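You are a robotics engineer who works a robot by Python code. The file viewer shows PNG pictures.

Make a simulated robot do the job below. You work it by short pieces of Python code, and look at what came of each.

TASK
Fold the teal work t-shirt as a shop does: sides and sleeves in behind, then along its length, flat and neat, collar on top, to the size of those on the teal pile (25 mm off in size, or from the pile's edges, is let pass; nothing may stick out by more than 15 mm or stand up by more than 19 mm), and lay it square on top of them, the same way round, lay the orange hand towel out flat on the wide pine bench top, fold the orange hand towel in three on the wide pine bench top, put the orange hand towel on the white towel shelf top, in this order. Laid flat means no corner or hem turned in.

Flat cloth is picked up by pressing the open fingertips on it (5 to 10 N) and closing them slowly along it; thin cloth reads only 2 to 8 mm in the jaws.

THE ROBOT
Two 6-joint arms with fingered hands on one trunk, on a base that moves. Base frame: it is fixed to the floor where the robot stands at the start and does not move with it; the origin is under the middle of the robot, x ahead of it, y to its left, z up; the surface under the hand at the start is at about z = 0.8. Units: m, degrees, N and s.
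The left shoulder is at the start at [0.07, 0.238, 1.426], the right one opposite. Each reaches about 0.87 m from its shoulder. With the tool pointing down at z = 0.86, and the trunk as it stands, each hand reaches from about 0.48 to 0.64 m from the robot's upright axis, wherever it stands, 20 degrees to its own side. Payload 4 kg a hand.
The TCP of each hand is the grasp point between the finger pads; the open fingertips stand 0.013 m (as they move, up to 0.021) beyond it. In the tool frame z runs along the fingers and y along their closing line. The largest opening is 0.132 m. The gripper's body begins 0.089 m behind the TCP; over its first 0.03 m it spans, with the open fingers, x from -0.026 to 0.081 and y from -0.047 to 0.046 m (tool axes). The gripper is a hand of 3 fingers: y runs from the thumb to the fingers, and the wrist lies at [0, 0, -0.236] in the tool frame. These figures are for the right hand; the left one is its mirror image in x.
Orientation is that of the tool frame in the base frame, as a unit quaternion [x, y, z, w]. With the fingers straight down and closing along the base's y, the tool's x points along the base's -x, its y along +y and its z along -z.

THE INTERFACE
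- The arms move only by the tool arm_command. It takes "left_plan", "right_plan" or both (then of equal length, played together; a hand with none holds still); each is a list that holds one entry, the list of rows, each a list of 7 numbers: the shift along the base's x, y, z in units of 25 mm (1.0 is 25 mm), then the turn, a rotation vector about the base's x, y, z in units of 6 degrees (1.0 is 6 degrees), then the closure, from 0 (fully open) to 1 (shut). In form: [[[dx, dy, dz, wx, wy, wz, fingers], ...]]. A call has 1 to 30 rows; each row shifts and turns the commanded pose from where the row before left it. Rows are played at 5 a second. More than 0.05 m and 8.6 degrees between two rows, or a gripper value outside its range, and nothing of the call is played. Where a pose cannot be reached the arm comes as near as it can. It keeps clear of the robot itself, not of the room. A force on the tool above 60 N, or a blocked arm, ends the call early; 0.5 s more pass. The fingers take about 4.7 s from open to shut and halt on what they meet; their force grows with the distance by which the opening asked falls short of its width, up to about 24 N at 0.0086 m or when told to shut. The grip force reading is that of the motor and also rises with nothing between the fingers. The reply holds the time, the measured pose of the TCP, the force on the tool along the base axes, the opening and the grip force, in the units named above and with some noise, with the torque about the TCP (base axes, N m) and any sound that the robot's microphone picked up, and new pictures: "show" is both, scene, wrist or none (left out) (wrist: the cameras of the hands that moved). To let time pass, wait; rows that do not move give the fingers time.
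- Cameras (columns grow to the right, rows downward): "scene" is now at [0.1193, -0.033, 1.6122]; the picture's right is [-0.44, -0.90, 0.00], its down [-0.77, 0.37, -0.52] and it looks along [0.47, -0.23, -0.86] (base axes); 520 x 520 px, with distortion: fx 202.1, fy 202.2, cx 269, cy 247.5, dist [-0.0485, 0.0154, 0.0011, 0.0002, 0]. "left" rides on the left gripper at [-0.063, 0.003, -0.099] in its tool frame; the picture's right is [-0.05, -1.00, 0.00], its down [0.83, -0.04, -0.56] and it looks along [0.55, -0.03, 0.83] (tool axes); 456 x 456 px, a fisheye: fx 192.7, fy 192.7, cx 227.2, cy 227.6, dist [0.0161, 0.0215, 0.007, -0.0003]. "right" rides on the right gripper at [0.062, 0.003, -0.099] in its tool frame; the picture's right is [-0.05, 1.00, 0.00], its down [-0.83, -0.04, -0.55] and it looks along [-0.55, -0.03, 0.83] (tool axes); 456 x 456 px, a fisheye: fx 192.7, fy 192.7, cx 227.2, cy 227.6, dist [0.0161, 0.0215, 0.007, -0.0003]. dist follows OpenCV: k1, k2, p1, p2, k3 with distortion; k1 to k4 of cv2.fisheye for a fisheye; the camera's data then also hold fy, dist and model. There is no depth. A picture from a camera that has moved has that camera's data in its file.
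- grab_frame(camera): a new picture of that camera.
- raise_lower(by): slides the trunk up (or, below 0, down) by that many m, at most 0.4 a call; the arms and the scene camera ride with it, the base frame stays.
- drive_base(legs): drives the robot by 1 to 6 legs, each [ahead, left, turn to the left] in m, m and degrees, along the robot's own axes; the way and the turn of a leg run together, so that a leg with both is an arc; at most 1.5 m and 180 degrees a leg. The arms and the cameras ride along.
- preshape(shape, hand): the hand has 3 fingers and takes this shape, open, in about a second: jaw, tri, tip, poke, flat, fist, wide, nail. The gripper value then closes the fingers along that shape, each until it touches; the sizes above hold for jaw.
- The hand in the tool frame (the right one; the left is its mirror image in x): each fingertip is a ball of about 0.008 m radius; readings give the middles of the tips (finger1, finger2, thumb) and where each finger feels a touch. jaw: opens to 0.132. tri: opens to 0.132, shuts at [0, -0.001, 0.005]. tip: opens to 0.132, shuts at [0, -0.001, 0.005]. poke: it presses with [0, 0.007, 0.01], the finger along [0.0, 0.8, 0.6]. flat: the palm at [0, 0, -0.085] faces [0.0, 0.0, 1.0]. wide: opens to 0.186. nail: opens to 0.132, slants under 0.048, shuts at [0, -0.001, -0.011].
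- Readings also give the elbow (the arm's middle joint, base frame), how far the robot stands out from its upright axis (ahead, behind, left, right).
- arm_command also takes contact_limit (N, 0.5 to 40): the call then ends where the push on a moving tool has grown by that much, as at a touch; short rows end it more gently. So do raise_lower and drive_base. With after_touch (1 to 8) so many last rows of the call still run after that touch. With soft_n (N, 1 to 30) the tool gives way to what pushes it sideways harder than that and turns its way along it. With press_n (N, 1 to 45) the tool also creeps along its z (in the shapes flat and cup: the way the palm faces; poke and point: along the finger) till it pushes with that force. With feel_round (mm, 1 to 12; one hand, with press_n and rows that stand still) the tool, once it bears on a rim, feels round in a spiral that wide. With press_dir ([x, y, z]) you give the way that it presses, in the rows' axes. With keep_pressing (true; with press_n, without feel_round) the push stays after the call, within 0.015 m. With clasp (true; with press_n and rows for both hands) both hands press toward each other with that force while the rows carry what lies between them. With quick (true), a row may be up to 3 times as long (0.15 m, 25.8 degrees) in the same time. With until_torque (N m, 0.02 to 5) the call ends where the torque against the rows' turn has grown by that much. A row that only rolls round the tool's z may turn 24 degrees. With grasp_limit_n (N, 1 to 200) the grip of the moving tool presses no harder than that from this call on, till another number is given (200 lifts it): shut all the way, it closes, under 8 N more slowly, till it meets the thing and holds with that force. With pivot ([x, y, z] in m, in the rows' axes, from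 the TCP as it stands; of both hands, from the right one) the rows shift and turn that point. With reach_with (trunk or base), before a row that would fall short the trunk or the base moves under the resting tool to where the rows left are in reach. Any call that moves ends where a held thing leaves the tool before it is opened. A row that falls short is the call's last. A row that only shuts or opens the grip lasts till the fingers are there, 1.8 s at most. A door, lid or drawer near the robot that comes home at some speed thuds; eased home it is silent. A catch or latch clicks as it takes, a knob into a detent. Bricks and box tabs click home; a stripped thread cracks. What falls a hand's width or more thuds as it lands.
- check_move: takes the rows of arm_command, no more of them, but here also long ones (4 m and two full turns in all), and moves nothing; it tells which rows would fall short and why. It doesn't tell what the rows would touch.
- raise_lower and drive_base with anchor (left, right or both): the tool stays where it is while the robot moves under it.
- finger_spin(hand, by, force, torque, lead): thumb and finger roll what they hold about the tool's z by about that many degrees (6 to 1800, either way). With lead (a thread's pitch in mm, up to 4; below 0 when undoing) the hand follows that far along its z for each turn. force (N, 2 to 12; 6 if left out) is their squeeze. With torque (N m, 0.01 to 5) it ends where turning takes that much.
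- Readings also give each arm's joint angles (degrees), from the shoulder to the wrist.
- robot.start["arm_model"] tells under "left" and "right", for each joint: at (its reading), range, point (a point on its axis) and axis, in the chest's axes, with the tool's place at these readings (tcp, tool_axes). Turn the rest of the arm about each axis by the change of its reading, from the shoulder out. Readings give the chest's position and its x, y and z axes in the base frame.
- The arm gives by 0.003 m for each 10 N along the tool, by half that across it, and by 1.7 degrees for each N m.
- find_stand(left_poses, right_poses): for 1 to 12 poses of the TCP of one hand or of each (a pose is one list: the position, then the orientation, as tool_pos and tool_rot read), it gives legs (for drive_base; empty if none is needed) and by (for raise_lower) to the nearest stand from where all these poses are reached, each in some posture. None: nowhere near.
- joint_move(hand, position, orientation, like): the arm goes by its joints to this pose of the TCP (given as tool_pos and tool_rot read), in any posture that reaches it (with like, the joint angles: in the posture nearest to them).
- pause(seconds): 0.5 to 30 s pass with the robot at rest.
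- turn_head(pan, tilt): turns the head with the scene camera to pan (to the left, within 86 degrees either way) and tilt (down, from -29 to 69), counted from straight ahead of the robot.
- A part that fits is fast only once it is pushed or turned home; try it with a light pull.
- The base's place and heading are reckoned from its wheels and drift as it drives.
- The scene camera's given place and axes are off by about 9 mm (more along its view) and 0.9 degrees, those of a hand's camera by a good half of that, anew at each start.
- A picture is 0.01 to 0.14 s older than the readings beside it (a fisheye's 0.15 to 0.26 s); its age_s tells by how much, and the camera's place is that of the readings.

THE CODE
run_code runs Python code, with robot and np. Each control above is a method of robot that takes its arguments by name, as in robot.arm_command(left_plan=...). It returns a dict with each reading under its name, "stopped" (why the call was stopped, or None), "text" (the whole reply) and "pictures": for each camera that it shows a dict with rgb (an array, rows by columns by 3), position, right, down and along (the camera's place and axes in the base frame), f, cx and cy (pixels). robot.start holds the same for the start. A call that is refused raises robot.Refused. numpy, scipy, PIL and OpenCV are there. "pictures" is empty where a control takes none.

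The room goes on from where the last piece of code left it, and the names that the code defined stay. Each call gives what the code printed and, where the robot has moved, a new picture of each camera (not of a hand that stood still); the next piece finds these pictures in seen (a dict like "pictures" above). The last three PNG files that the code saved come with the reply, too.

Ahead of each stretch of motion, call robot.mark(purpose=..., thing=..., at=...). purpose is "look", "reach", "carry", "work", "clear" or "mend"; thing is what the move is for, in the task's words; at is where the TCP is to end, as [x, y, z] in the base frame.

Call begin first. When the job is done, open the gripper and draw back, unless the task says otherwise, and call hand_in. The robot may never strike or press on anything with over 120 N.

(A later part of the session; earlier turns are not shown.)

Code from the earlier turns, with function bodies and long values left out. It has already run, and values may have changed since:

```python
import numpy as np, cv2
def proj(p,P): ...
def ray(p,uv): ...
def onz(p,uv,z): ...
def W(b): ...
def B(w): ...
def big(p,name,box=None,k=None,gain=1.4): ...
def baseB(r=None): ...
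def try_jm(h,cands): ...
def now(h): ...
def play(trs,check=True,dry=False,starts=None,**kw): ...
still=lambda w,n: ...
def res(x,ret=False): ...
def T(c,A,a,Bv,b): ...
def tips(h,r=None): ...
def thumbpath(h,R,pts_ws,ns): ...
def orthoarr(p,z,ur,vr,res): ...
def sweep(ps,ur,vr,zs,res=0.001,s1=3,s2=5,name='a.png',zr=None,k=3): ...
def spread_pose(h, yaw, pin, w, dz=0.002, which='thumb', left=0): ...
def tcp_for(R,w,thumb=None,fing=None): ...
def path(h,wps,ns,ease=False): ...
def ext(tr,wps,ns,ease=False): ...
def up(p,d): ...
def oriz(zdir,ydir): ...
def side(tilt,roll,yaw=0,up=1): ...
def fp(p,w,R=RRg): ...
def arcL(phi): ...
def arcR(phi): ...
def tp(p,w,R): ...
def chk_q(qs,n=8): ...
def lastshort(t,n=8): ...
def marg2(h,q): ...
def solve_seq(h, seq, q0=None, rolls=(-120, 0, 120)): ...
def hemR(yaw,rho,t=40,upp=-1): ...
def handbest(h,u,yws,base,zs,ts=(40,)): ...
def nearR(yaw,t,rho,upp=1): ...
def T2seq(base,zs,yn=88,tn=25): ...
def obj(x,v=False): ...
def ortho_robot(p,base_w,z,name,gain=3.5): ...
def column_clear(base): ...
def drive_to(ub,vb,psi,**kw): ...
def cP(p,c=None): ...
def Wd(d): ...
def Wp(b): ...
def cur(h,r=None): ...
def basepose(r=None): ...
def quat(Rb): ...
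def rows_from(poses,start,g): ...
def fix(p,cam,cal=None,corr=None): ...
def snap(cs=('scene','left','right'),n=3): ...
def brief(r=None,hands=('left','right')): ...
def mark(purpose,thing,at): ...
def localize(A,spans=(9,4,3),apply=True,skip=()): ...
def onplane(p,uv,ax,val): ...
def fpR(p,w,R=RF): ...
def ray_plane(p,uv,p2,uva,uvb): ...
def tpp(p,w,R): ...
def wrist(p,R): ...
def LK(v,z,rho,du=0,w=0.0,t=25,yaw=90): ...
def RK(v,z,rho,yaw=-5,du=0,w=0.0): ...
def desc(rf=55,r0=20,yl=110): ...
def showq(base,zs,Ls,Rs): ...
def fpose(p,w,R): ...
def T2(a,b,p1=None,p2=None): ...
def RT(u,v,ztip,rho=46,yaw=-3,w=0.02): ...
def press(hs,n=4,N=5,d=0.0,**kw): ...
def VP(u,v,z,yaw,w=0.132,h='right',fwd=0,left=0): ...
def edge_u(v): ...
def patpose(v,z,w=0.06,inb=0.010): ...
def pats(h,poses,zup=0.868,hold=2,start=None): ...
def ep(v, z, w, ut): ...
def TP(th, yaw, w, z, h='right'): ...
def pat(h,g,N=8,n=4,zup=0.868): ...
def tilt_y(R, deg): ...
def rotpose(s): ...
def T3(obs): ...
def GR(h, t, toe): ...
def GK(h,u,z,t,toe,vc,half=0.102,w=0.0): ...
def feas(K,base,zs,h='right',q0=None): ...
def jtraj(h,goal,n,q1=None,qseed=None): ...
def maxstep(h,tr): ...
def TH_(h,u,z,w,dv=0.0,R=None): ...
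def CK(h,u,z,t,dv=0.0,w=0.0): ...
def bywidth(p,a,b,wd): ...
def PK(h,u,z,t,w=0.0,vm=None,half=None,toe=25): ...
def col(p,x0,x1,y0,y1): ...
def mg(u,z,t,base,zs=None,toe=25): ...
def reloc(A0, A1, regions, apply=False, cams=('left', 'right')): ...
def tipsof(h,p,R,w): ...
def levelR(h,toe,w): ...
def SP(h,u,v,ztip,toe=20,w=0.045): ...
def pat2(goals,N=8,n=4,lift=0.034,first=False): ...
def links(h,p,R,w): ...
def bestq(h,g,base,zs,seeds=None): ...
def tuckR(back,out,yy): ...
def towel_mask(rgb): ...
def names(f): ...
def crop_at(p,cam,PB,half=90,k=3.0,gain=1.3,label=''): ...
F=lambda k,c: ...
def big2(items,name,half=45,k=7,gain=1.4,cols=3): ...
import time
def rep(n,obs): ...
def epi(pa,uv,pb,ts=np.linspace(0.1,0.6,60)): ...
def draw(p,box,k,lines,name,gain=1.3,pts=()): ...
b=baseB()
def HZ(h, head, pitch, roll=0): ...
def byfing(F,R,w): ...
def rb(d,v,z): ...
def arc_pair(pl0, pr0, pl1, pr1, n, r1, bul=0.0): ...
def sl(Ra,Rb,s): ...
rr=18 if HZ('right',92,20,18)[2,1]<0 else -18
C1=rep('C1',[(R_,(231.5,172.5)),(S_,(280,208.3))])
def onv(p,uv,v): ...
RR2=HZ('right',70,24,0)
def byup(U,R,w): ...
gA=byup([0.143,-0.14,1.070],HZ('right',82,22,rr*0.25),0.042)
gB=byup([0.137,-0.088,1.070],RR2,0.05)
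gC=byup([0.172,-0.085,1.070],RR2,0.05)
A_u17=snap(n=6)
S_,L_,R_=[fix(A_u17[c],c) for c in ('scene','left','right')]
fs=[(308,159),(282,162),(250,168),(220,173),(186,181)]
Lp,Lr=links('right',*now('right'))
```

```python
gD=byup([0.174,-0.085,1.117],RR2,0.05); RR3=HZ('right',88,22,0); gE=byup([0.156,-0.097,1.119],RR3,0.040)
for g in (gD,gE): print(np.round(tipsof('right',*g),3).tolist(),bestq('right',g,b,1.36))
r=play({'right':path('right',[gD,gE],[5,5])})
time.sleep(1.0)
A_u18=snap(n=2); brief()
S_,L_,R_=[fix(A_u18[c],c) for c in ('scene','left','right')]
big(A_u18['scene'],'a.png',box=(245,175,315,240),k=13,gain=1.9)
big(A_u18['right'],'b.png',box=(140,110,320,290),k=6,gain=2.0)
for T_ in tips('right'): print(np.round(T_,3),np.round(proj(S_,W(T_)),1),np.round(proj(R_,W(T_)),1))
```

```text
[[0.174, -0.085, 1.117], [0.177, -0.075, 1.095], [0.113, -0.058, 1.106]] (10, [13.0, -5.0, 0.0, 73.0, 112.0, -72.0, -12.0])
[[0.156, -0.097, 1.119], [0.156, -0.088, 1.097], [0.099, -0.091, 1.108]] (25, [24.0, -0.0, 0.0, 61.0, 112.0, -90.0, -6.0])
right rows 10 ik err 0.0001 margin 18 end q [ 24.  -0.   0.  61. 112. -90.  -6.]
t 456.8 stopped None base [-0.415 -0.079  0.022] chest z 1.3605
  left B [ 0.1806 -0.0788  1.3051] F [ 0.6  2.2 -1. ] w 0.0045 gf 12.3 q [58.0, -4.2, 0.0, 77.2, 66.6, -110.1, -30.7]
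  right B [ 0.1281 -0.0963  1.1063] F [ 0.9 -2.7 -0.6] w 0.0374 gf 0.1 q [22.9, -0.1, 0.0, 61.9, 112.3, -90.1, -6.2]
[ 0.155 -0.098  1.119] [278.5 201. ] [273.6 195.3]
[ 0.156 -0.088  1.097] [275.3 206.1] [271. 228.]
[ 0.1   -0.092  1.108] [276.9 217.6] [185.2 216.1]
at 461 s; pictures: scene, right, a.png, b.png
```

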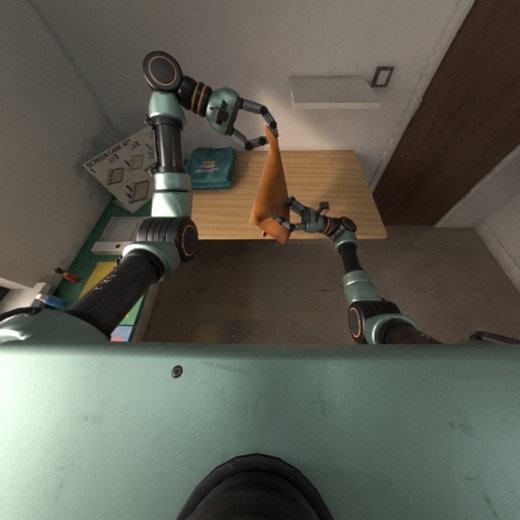

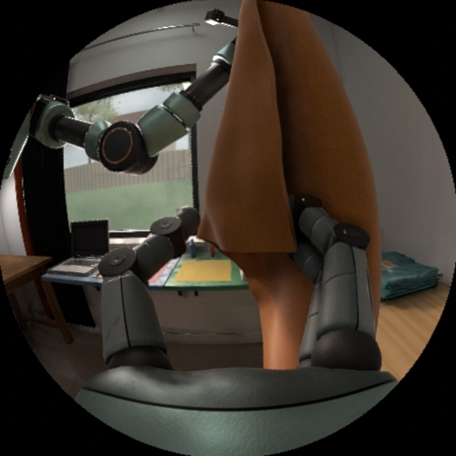

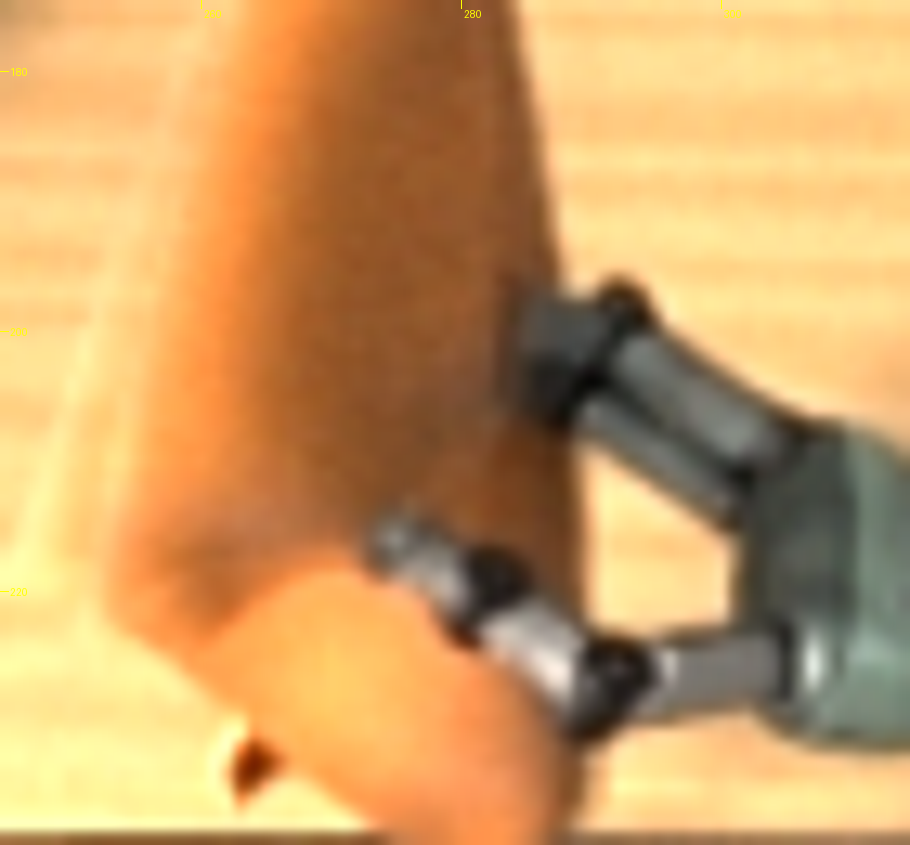

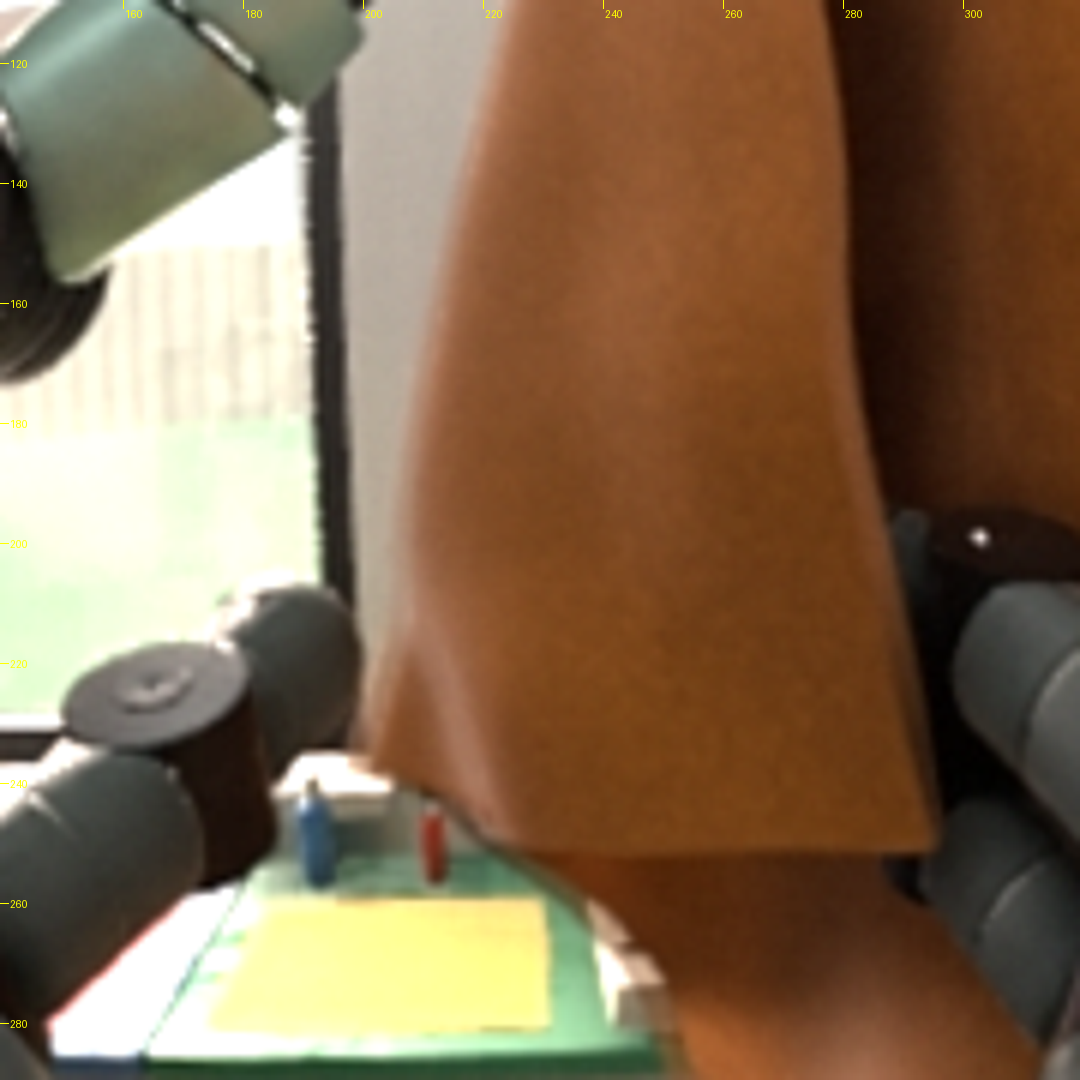

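```python
RR4=HZ('right',93,22,0)
gF=byup([0.152,-0.097,1.119],RR4,0.004); gG=(gF[0],RR4,0.0)
r=play({'right':path('right',[gF,gG,gG],[7,1,2])},grasp_limit_n=12)
A_u19=snap(n=2); brief()
big(A_u19['scene'],'a.png',box=(245,175,315,240),k=13,gain=1.9)
big(A_u19['right'],'b.png',box=(140,110,320,290),k=6,gain=2.0)
```

```text
right rows 10 ik err 0.0002 margin 18 end q [ 32.   0.   0.  47. 111. -97.  -9.]
t 464.5 stopped None base [-0.415 -0.079  0.022] chest z 1.3605
  left B [ 0.1805 -0.0787  1.3051] F [ 0.5  2.2 -1.1] w 0.0045 gf 12.5 q [58.0, -4.2, 0.0, 77.2, 66.6, -110.1, -30.7]
  right B [ 0.1417 -0.0968  1.1063] F [ 0.5 -2.7 -0.6] w 0.0029 gf 12.0 q [30.8, 0.0, 0.0, 49.8, 111.5, -96.2, -7.8]
at 465 s; pictures: scene, right, a.png, b.png
```

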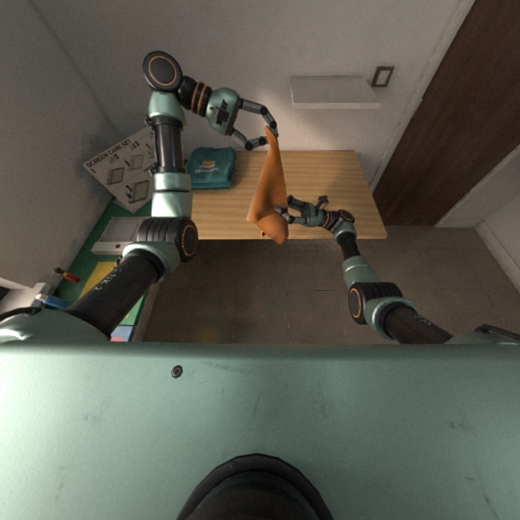

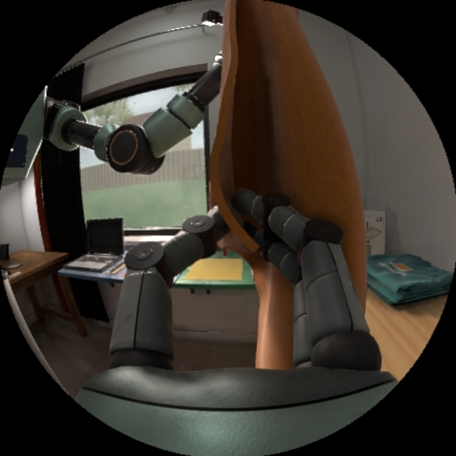

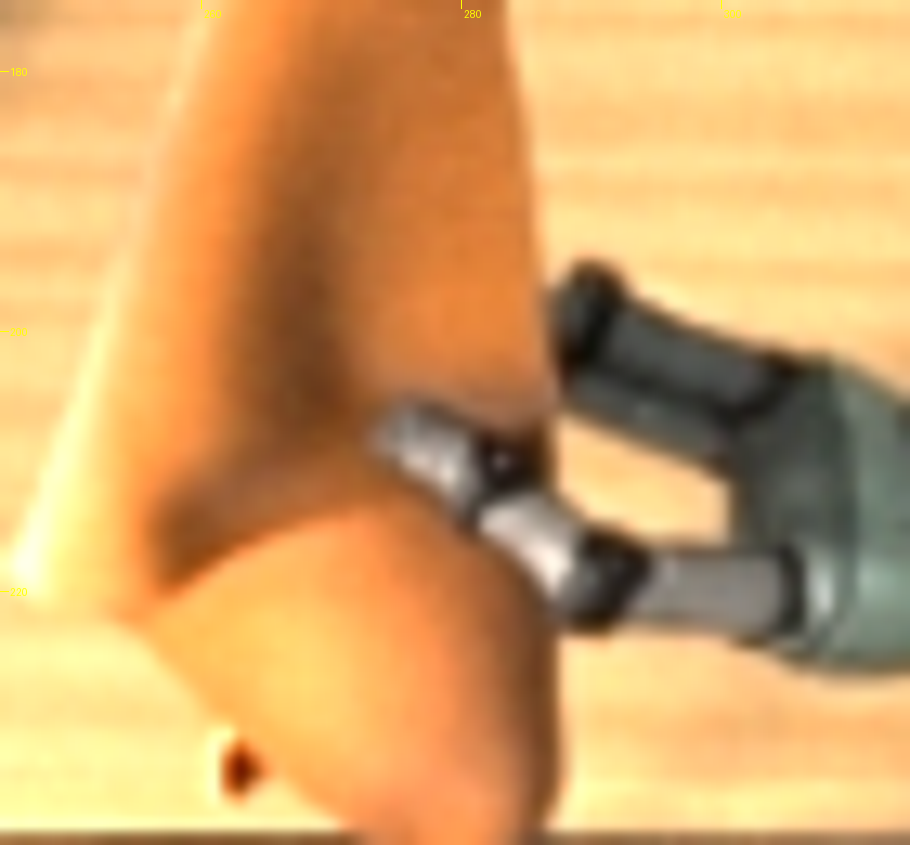

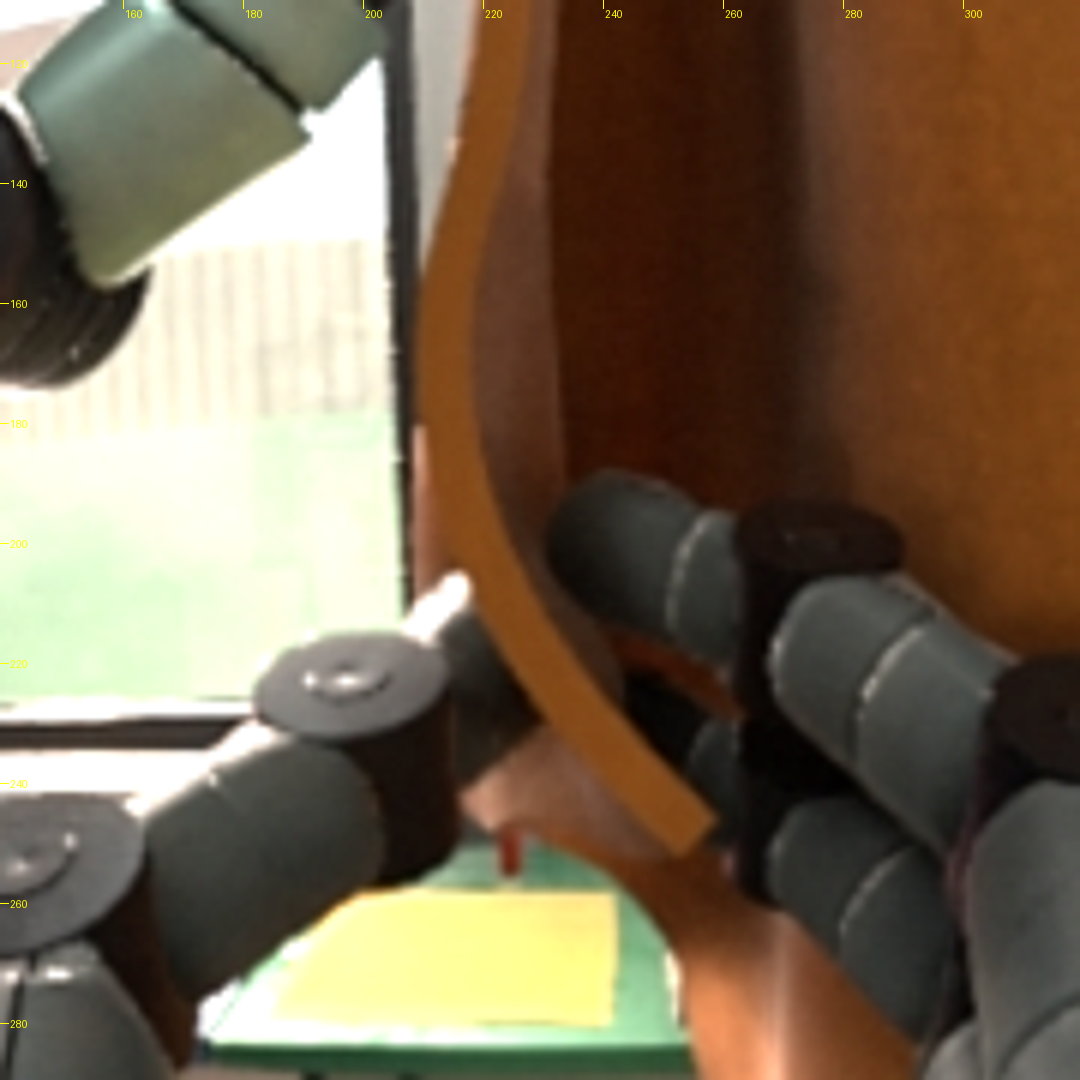

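```python
pl0,RL0,_=now('left'); pr0,RR0,_=now('right'); print(np.linalg.norm(pl0-pr0))
pl1=rb(0.60,0.102,1.08); pr1=rb(0.60,-0.102,1.08); RL1=GR('left',62,27); RR1=GR('right',62,27)
print(bestq('left',(pl1,RL1,0),b,1.36),bestq('right',(pr1,RR1,0),b,1.36))
o=arc_pair(pl0,pr0,pl1,pr1,18,None)
trL=[(a,sl(RL0,RL1,s),0.0) for a,c_,s in o]; trR=[(c_,sl(RR0,RR1,s),0.0) for a,c_,s in o]
print([round(float(np.linalg.norm(a-c_)),3) for a,c_,s in o]); print(maxstep('left',trL),maxstep('right',trR))
print(np.round([np.r_[a,c_] for a,c_,s in o][::3],3))
play({'left':trL,'right':trR},dry=True)
```

```text
0.20333524042821488
(12, [28.0, -7.0, 0.0, 101.0, 19.0, -103.0, -5.0]) (12, [28.0, -7.0, 0.0, 101.0, 19.0, -103.0, -5.0])
[0.203, 0.203, 0.203, 0.203, 0.203, 0.203, 0.203, 0.203, 0.203, 0.203, 0.203, 0.203, 0.203, 0.203, 0.203, 0.204, 0.204, 0.204]
(np.float64(0.017), np.float64(4.0)) (np.float64(0.009), np.float64(6.2))
[[ 0.181 -0.073  1.3    0.143 -0.102  1.102]
 [ 0.181 -0.051  1.276  0.15  -0.122  1.089]
 [ 0.182 -0.025  1.24   0.158 -0.144  1.078]
 [ 0.183 -0.002  1.195  0.167 -0.164  1.074]
 [ 0.184  0.014  1.146  0.175 -0.176  1.075]
 [ 0.185  0.022  1.102  0.182 -0.181  1.078]]
left rows 18 ik err 0.0002 margin 5 end q [  28.   -7.    0.  101.   19. -103.   -5.]
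right rows 18 ik err 0.0 margin 12 end q [  28.   -7.    0.  101.   19. -103.   -5.]
at 465 s; pictures: scene
```

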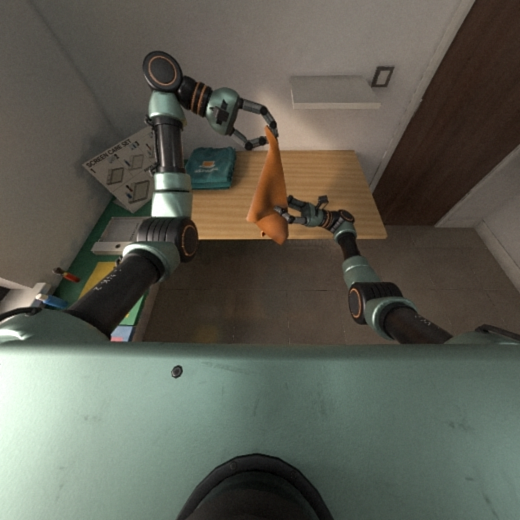

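```python
mark('work','orange hand towel',pl1)
r=play({'left':trL,'right':trR})
time.sleep(2.0)
A_v0=snap(n=2); brief()
big(A_v0['scene'],'a.png',box=(190,150,350,300),k=7,gain=1.4)
big(A_v0['left'],'b.png',k=2,gain=1.5)
big(A_v0['right'],'c.png',k=2,gain=1.5)
```

```text
left rows 18 ik err 0.0002 margin 5 end q [  28.   -7.    0.  101.   19. -103.   -5.]
right rows 18 ik err 0.0 margin 12 end q [  28.   -7.    0.  101.   19. -103.   -5.]
t 469.3 stopped None base [-0.415 -0.079  0.022] chest z 1.3605
  left B [0.1849 0.0235 1.0803] F [-0.7  0.7 -0.8] w 0.0035 gf 12.0 q [27.8, -7.4, 0.0, 102.4, 18.3, -103.5, -5.6]
  right B [ 0.185  -0.1806  1.0802] F [ 1.2 -1.4 -0.5] w 0.0026 gf 12.0 q [28.0, -6.7, 0.0, 102.2, 19.2, -103.6, -4.9]
at 473 s; pictures: scene, right, left, a.png, b.png, c.png
```

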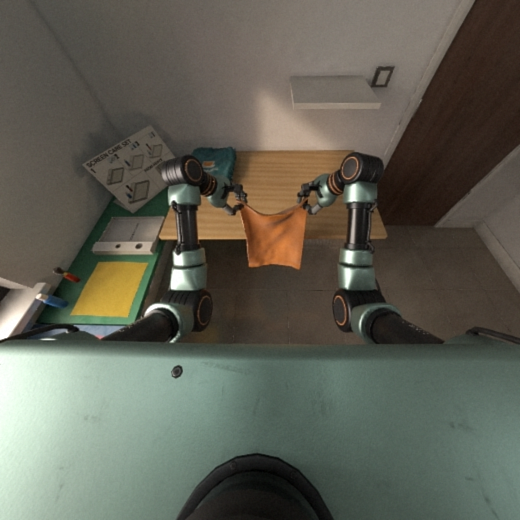

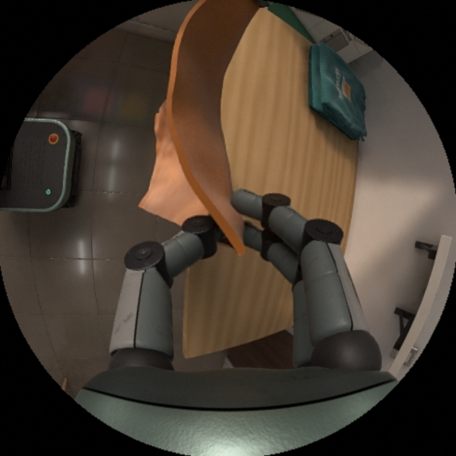

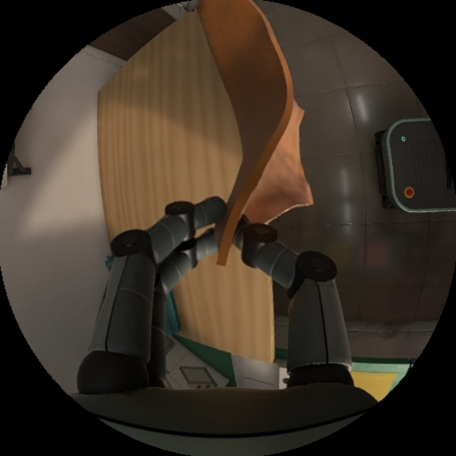

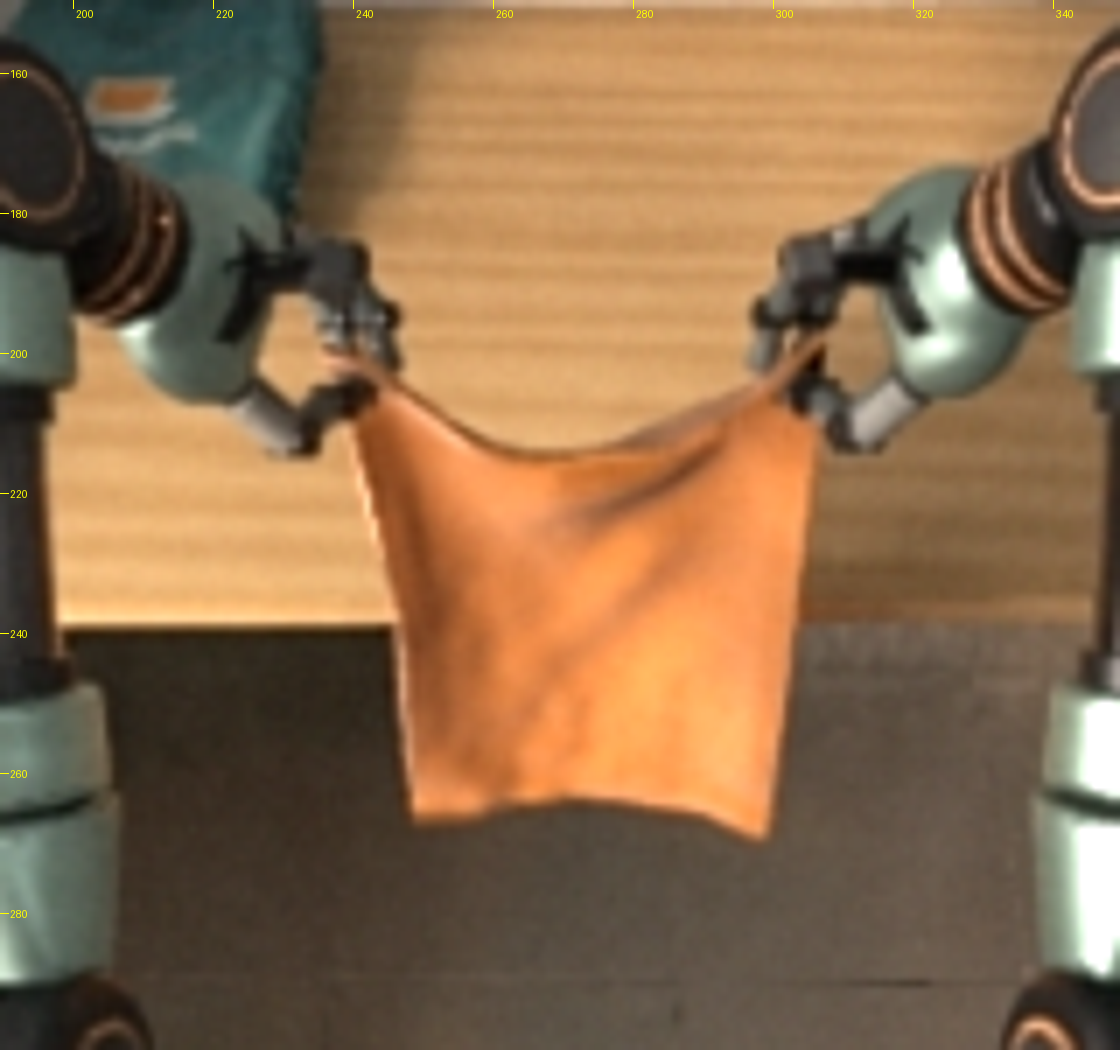

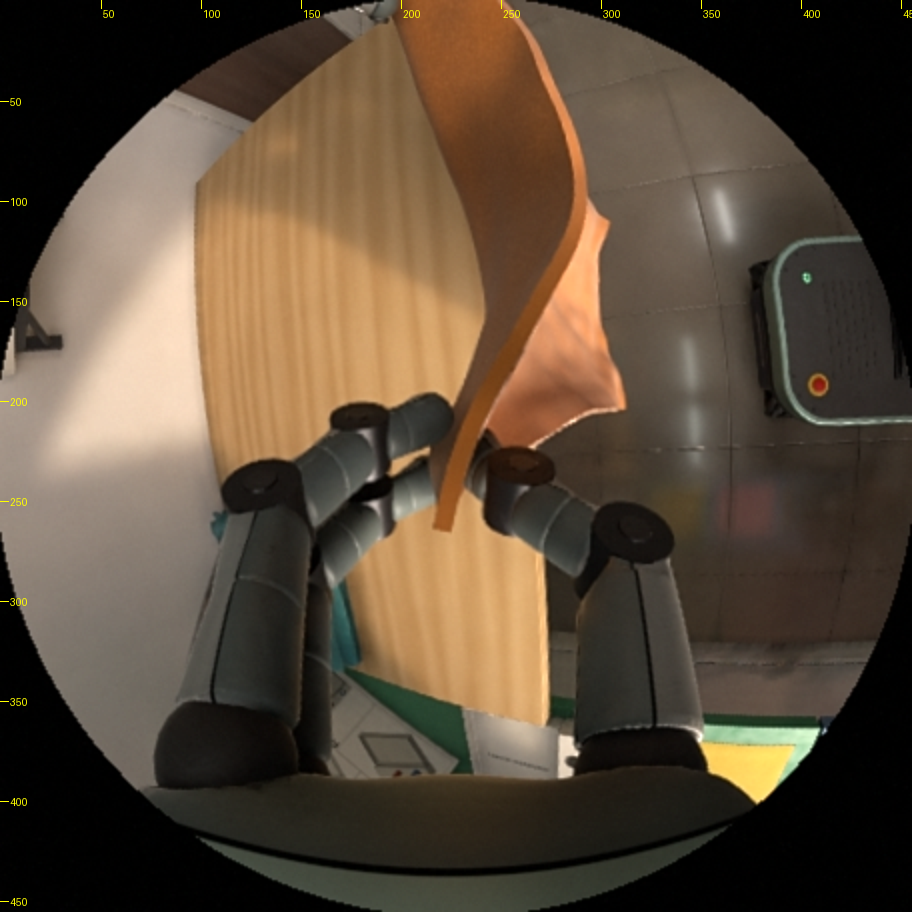

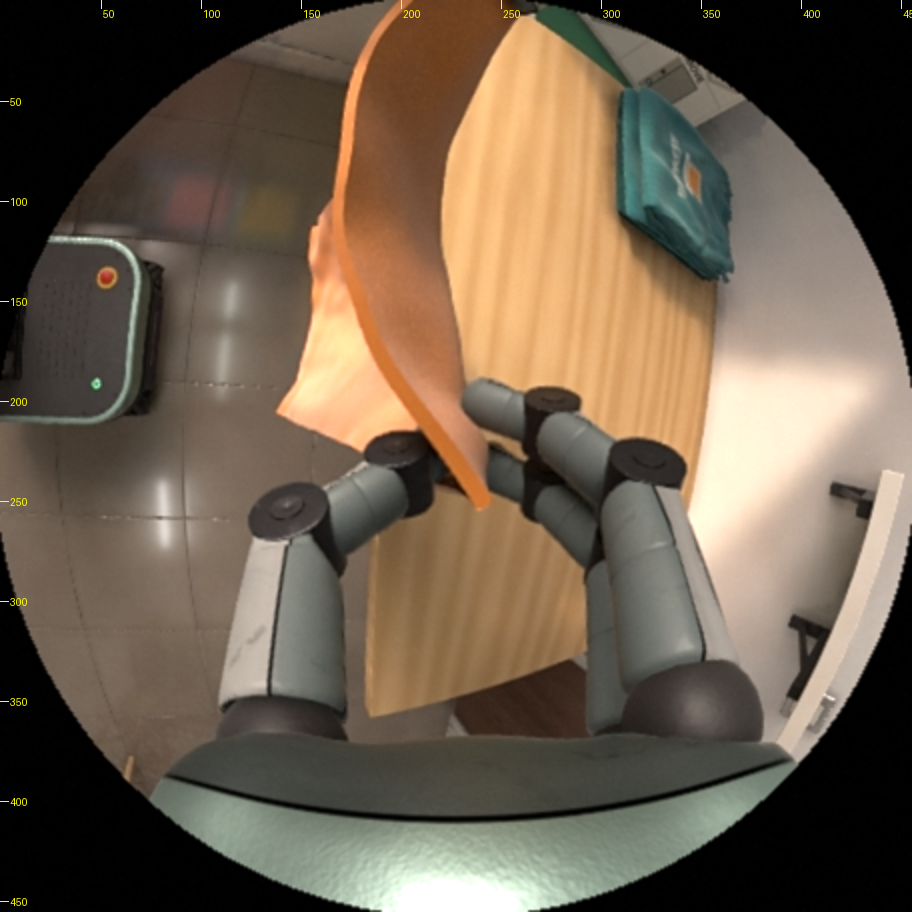

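```python
A_v0=snap(n=4)
S_,L_,R_=[fix(A_v0[c],c) for c in ('scene','left','right')]
BL,e=T3([(S_,(248.3,267)),(L_,(311.5,203)),(R_,(157,111.5))]); print('BL',BL,e)
BR,e=T3([(S_,(298.8,269.2)),(L_,(303.5,109.5)),(R_,(138,205))]); print('BR',BR,e)
TL,e=T3([(S_,(235.3,199.3)),(L_,(220.5,264.5))]); print('TL',TL,e)
TR,e=T3([(S_,(307.5,197)),(R_,(240,253))]); print('TR',TR,e)
print(np.linalg.norm(BL-BR),np.linalg.norm(TL-BL),np.linalg.norm(TR-BR),np.linalg.norm(TL-TR))
# top hem: intersect scene points with the left/right camera's hem curves
def curve_match(pa,uv,pb,poly):
    poly=np.array(poly,float); s=np.linspace(0,len(poly)-1,200); q=np.c_[np.interp(s,range(len(poly)),poly[:,0]),np.interp(s,range(len(poly)),poly[:,1])]
    best=min(((T3([(pa,uv),(pb,tuple(x))]) ) for x in q[::2]),key=lambda t:t[1][0]); return best
hemL=[(220.5,264),(228,232),(240,202),(258,168),(280,130),(289,100),(285,65),(272,35),(258,8)]
hemR=[(240,253),(222,224),(200,195),(182,165),(170,125),(169,85),(175,45),(187,15),(197,2)]
Ph=[TL]
for uv in [(247,205.5),(254,211),(262,214.3),(270,214.5)]:
    X,e=curve_match(S_,uv,L_,hemL); print(uv,X,e); Ph.append(X)
for uv in [(278,213),(286,209.5),(295,206)]:
    X,e=curve_match(S_,uv,R_,hemR); print(uv,X,e); Ph.append(X)
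Ph.append(TR); Ph=np.array(Ph); print(np.linalg.norm(np.diff(Ph,axis=0),axis=1).sum())
```

```text
BL [0.1619 0.0415 0.6745] [2.9 2.8 3.5]
BR [ 0.1473 -0.206   0.6736] [0.4 0.6 0.4]
TL [0.1708 0.0362 1.113 ] [0.1 0.1]
TR [ 0.1624 -0.1864  1.1293] [1.4 1.4]
0.24798963341291558 0.4386141049030834 0.45635762690489134 0.2233363329732232
(247, 205.5) [0.1562 0.0002 1.1002] [0.1 0.1]
(254, 211) [ 0.1445 -0.0213  1.0876] [0.1 0.1]
(262, 214.3) [ 0.1364 -0.0465  1.0812] [0. 0.]
(270, 214.5) [ 0.1358 -0.0715  1.0802] [0.3 0.3]
(278, 213) [ 0.1352 -0.0967  1.0878] [0.1 0.1]
(286, 209.5) [ 0.1342 -0.1204  1.1047] [0.2 0.2]
(295, 206) [ 0.1368 -0.1469  1.1167] [0.1 0.1]
0.25403728093694167
at 473 s; pictures: none, as the robot has not moved
```

```python
def PP(d,z,t,toe=27,half=0.110,w=0.0,vc=None,base=None):
    bb=baseB() if base is None else base
    vc=bb[1] if vc is None else vc
    return {'left':(np.array([bb[0]+d,vc+half,z]),GR('left',t,toe),w),'right':(np.array([bb[0]+d,vc-half,z]),GR('right',t,toe),w)}
for zs in (1.36,1.32):
  for z,t in ((0.87,80),(0.86,88),(0.825,90),(0.825,100),(0.825,108),(0.82,70),(0.83,55),(0.84,45),(0.97,75),(0.95,60)):
    print(zs,z,t,[ (d,bestq('right',PP(d,z,t)['right'],b,zs)[0]) for d in (0.42,0.46,0.50,0.54,0.58,0.62,0.66,0.70)])
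print(np.round(GR('right',90,27),2),np.round(GR('right',100,27),2))
```

```text
1.36 0.87 80 [(0.42, 8), (0.46, 10), (0.5, 13), (0.54, 16), (0.58, 23), (0.62, 30), (0.66, 17), (0.7, -34)]
1.36 0.86 88 [(0.42, 10), (0.46, 12), (0.5, 15), (0.54, 21), (0.58, 26), (0.62, 22), (0.66, -29), (0.7, -61)]
1.36 0.825 90 [(0.42, 12), (0.46, 14), (0.5, 17), (0.54, 24), (0.58, 30), (0.62, -16), (0.66, -49), (0.7, -80)]
1.36 0.825 100 [(0.42, 12), (0.46, 14), (0.5, 18), (0.54, 24), (0.58, -16), (0.62, -48), (0.66, -78), (0.7, -109)]
1.36 0.825 108 [(0.42, 8), (0.46, 11), (0.5, 16), (0.54, -12), (0.58, -45), (0.62, -69), (0.66, -103), (0.7, -131)]
1.36 0.82 70 [(0.42, 9), (0.46, 11), (0.5, 13), (0.54, 14), (0.58, 19), (0.62, 26), (0.66, 20), (0.7, -32)]
1.36 0.83 55 [(0.42, 8), (0.46, 10), (0.5, 11), (0.54, 13), (0.58, 15), (0.62, 17), (0.66, 25), (0.7, 21)]
1.36 0.84 45 [(0.42, 7), (0.46, 9), (0.5, 11), (0.54, 12), (0.58, 14), (0.62, 15), (0.66, 20), (0.7, 28)]
1.36 0.97 75 [(0.42, -1), (0.46, 4), (0.5, 8), (0.54, 13), (0.58, 16), (0.62, 20), (0.66, 25), (0.7, 30)]
1.36 0.95 60 [(0.42, -4), (0.46, 1), (0.5, 5), (0.54, 9), (0.58, 11), (0.62, 17), (0.66, 24), (0.7, 31)]
1.32 0.87 80 [(0.42, 6), (0.46, 9), (0.5, 11), (0.54, 16), (0.58, 22), (0.62, 26), (0.66, 30), (0.7, -19)]
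1.32 0.86 88 [(0.42, 8), (0.46, 9), (0.5, 12), (0.54, 15), (0.58, 19), (0.62, 26), (0.66, -13), (0.7, -47)]
1.32 0.825 90 [(0.42, 10), (0.46, 13), (0.5, 16), (0.54, 19), (0.58, 24), (0.62, 18), (0.66, -33), (0.7, -60)]
1.32 0.825 100 [(0.42, 5), (0.46, 8), (0.5, 11), (0.54, 16), (0.58, 19), (0.62, -34), (0.66, -60), (0.7, -94)]
1.32 0.825 108 [(0.42, 1), (0.46, 4), (0.5, 9), (0.54, 16), (0.58, -27), (0.62, -55), (0.66, -88), (0.7, -108)]
1.32 0.82 70 [(0.42, 7), (0.46, 9), (0.5, 11), (0.54, 13), (0.58, 17), (0.62, 24), (0.66, 32), (0.7, -11)]
1.32 0.83 55 [(0.42, 4), (0.46, 7), (0.5, 9), (0.54, 11), (0.58, 13), (0.62, 16), (0.66, 23), (0.7, 30)]
1.32 0.84 45 [(0.42, 3), (0.46, 6), (0.5, 8), (0.54, 11), (0.58, 12), (0.62, 14), (0.66, 18), (0.7, 25)]
1.32 0.97 75 [(0.42, -15), (0.46, 1), (0.5, 4), (0.54, 7), (0.58, 10), (0.62, 15), (0.66, 20), (0.7, 27)]
1.32 0.95 60 [(0.42, -9), (0.46, -2), (0.5, 3), (0.54, 7), (0.58, 11), (0.62, 18), (0.66, 25), (0.7, 31)]
[[-0.16  0.99 -0.04]
 [ 0.89  0.16  0.43]
 [ 0.43  0.04 -0.9 ]] [[-0.08  0.98 -0.19]
 [ 0.89  0.16  0.43]
 [ 0.45 -0.14 -0.88]]
at 473 s; pictures: none, as the robot has not moved
```

```python
g=PP(0.535,0.868,86,half=0.1105)
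trs={h:path(h,[g[h]],[10],ease=True) for h in g}
mark('work','orange hand towel',np.array([0.68,0.03,0.825]))
r=play(trs); brief()
print(column_clear((0.105,-0.079,0)))
r=drive_to(0.095,-0.079,0)
A_v1=snap(n=2); brief()
localize(A_v1,apply=False)
big(A_v1['scene'],'a.png',box=(170,160,370,350),k=5,gain=1.3)
big(A_v1['left'],'b.png',k=2,gain=1.5)
big(A_v1['right'],'c.png',k=2,gain=1.5)
```

```text
left rows 10 ik err 0.0 margin 12 end q [ 21.  -4.   0.  76.  22. -94.  -7.]
right rows 10 ik err 0.0 margin 12 end q [ 21.  -3.   0.  76.  22. -94.  -7.]
t 475.2 stopped None base [-0.415 -0.079  0.022] chest z 1.3606
  left B [0.1209 0.0315 0.8676] F [ 0.5  0.5 -0.8] w 0.0032 gf 12.6 q [20.8, -3.7, 0.0, 76.4, 22.0, -94.4, -6.9]
  right B [ 0.1206 -0.1893  0.8673] F [ 1.  -1.1 -0.8] w 0.0026 gf 11.9 q [20.6, -3.5, 0.0, 76.7, 21.9, -94.5, -6.7]
(np.float64(0.21100000000000002), np.float64(0.46399999999999997))
leg [ 0.51  -0.    -0.022]
None [ 0.097 -0.082 -1.078]
t 478.9 stopped None base [ 0.097 -0.082 -1.078] chest z 1.3606
  left B [0.6354 0.0179 0.8688] F [ 0.3  0.8 -0.7] w 0.0032 gf 11.8 q [21.0, -3.7, 0.0, 76.2, 22.0, -94.9, -6.7]
  right B [ 0.6318 -0.2029  0.8687] F [ 0.7 -1.  -0.9] w 0.0022 gf 12.1 q [20.5, -3.5, 0.0, 77.0, 21.8, -94.6, -6.6]
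corr 3.72 [-0.0179  0.0119  0.    ] [('scene', 'back', 3, -3.9), ('scene', 'left', 8, -0.1), ('scene', 'right', 22, 0.1), ('right', 'back', 8, 1.7)]
at 479 s; pictures: scene, right, left, a.png, b.png, c.png
```

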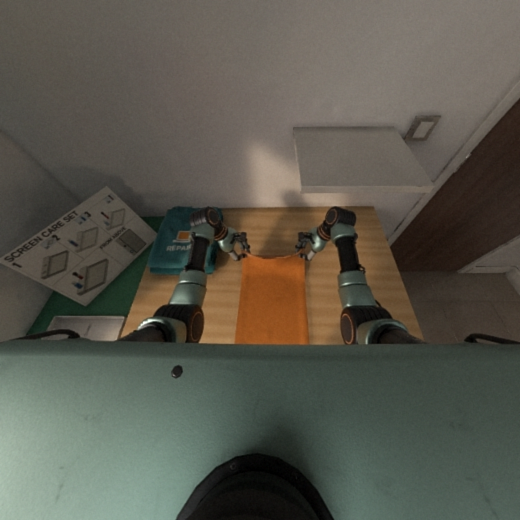

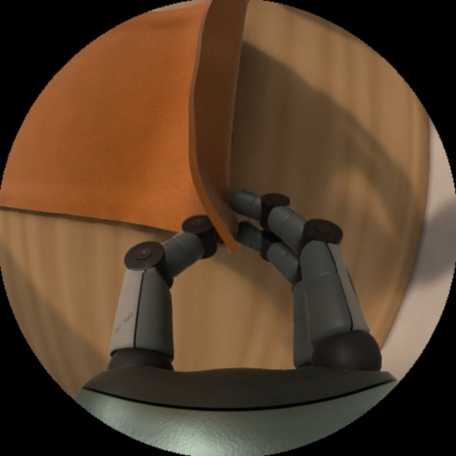

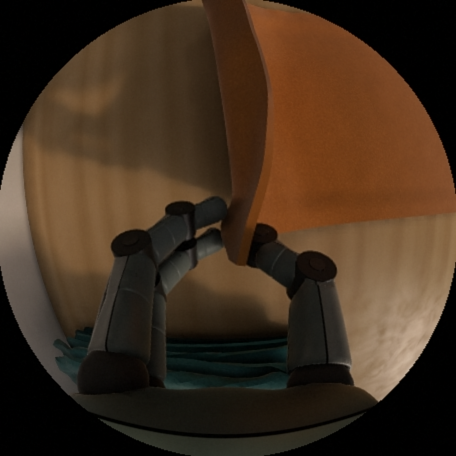

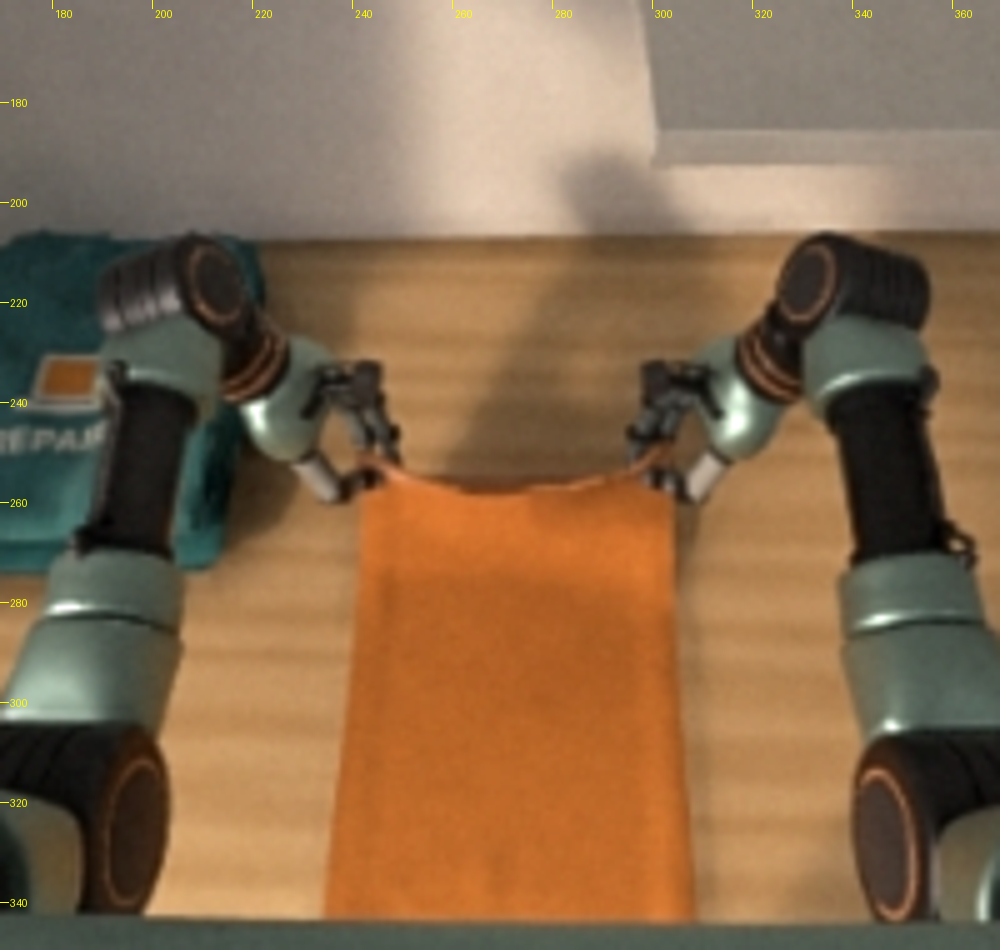

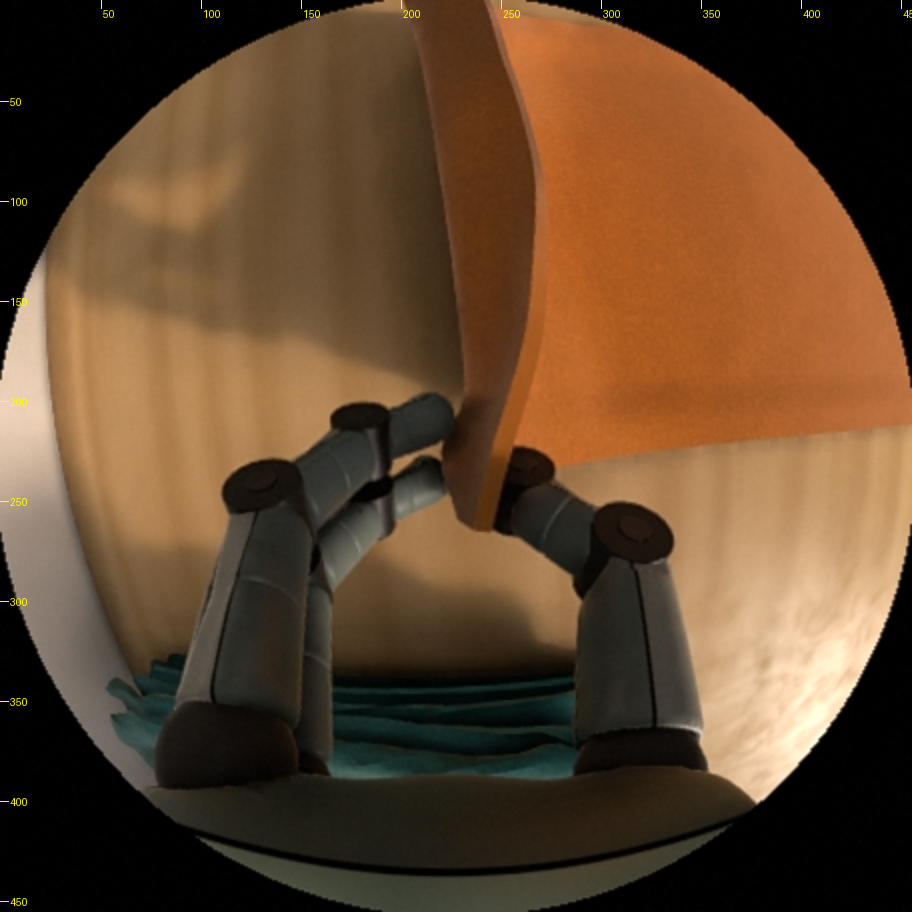

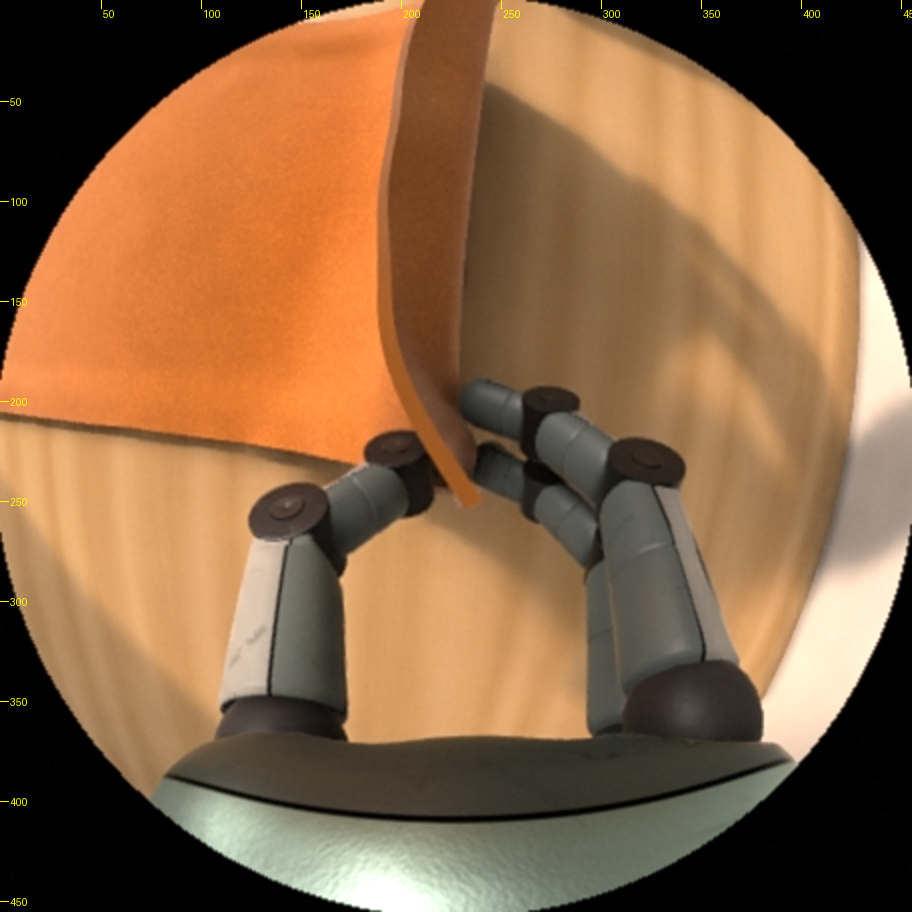

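```python
b=baseB(); vL,vR=0.018,-0.203
def P2(u,z,t,w,toe=27,vl=None,vr=None,du=0.0):
    return {'left':(np.array([u+du,vL if vl is None else vl,z]),GR('left',t,toe),w),'right':(np.array([u-du,vR if vr is None else vr,z]),GR('right',t,toe),w)}
K=[P2(0.672,0.836,95,0.0),P2(0.697,0.834,85,0.06),P2(0.702,0.915,78,0.06)]
for k in K: print([bestq(h,k[h],b,1.36)[0] for h in k])
trs={h:path(h,[k[h] for k in K],[5,10,5]) for h in ('left','right')}
t1={h:trs[h][:15] for h in trs}; t2={h:trs[h][15:] for h in trs}
r=play(t1); A_v2=snap(n=1); brief()
big(A_v2['left'],'a.png',k=2,gain=1.6); big(A_v2['right'],'b.png',k=2,gain=1.4); big(A_v2['scene'],'c.png',box=(200,200,350,350),k=6,gain=1.3)
```

```text
[28, 23]
[31, 30]
[25, 25]
left rows 15 ik err 0.0001 margin 20 end q [ 35.  -3.   0.  48.  23. -80. -11.]
right rows 15 ik err 0.0001 margin 20 end q [ 38.  -3.   0.  43.  24. -79. -14.]
t 482.2 stopped None base [ 0.097 -0.082 -1.078] chest z 1.3606
  left B [0.6985 0.0178 0.8323] F [ 0.4  0.7 -0.4] w 0.0589 gf 0.0 q [33.5, -2.8, 0.0, 50.5, 23.2, -80.6, -11.2]
  right B [ 0.6989 -0.203   0.833 ] F [ 0.8 -1.4 -1. ] w 0.0592 gf 0.1 q [35.9, -2.7, 0.0, 46.6, 23.4, -80.3, -13.6]
at 482 s; pictures: scene, right, left, a.png, b.png, c.png
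```

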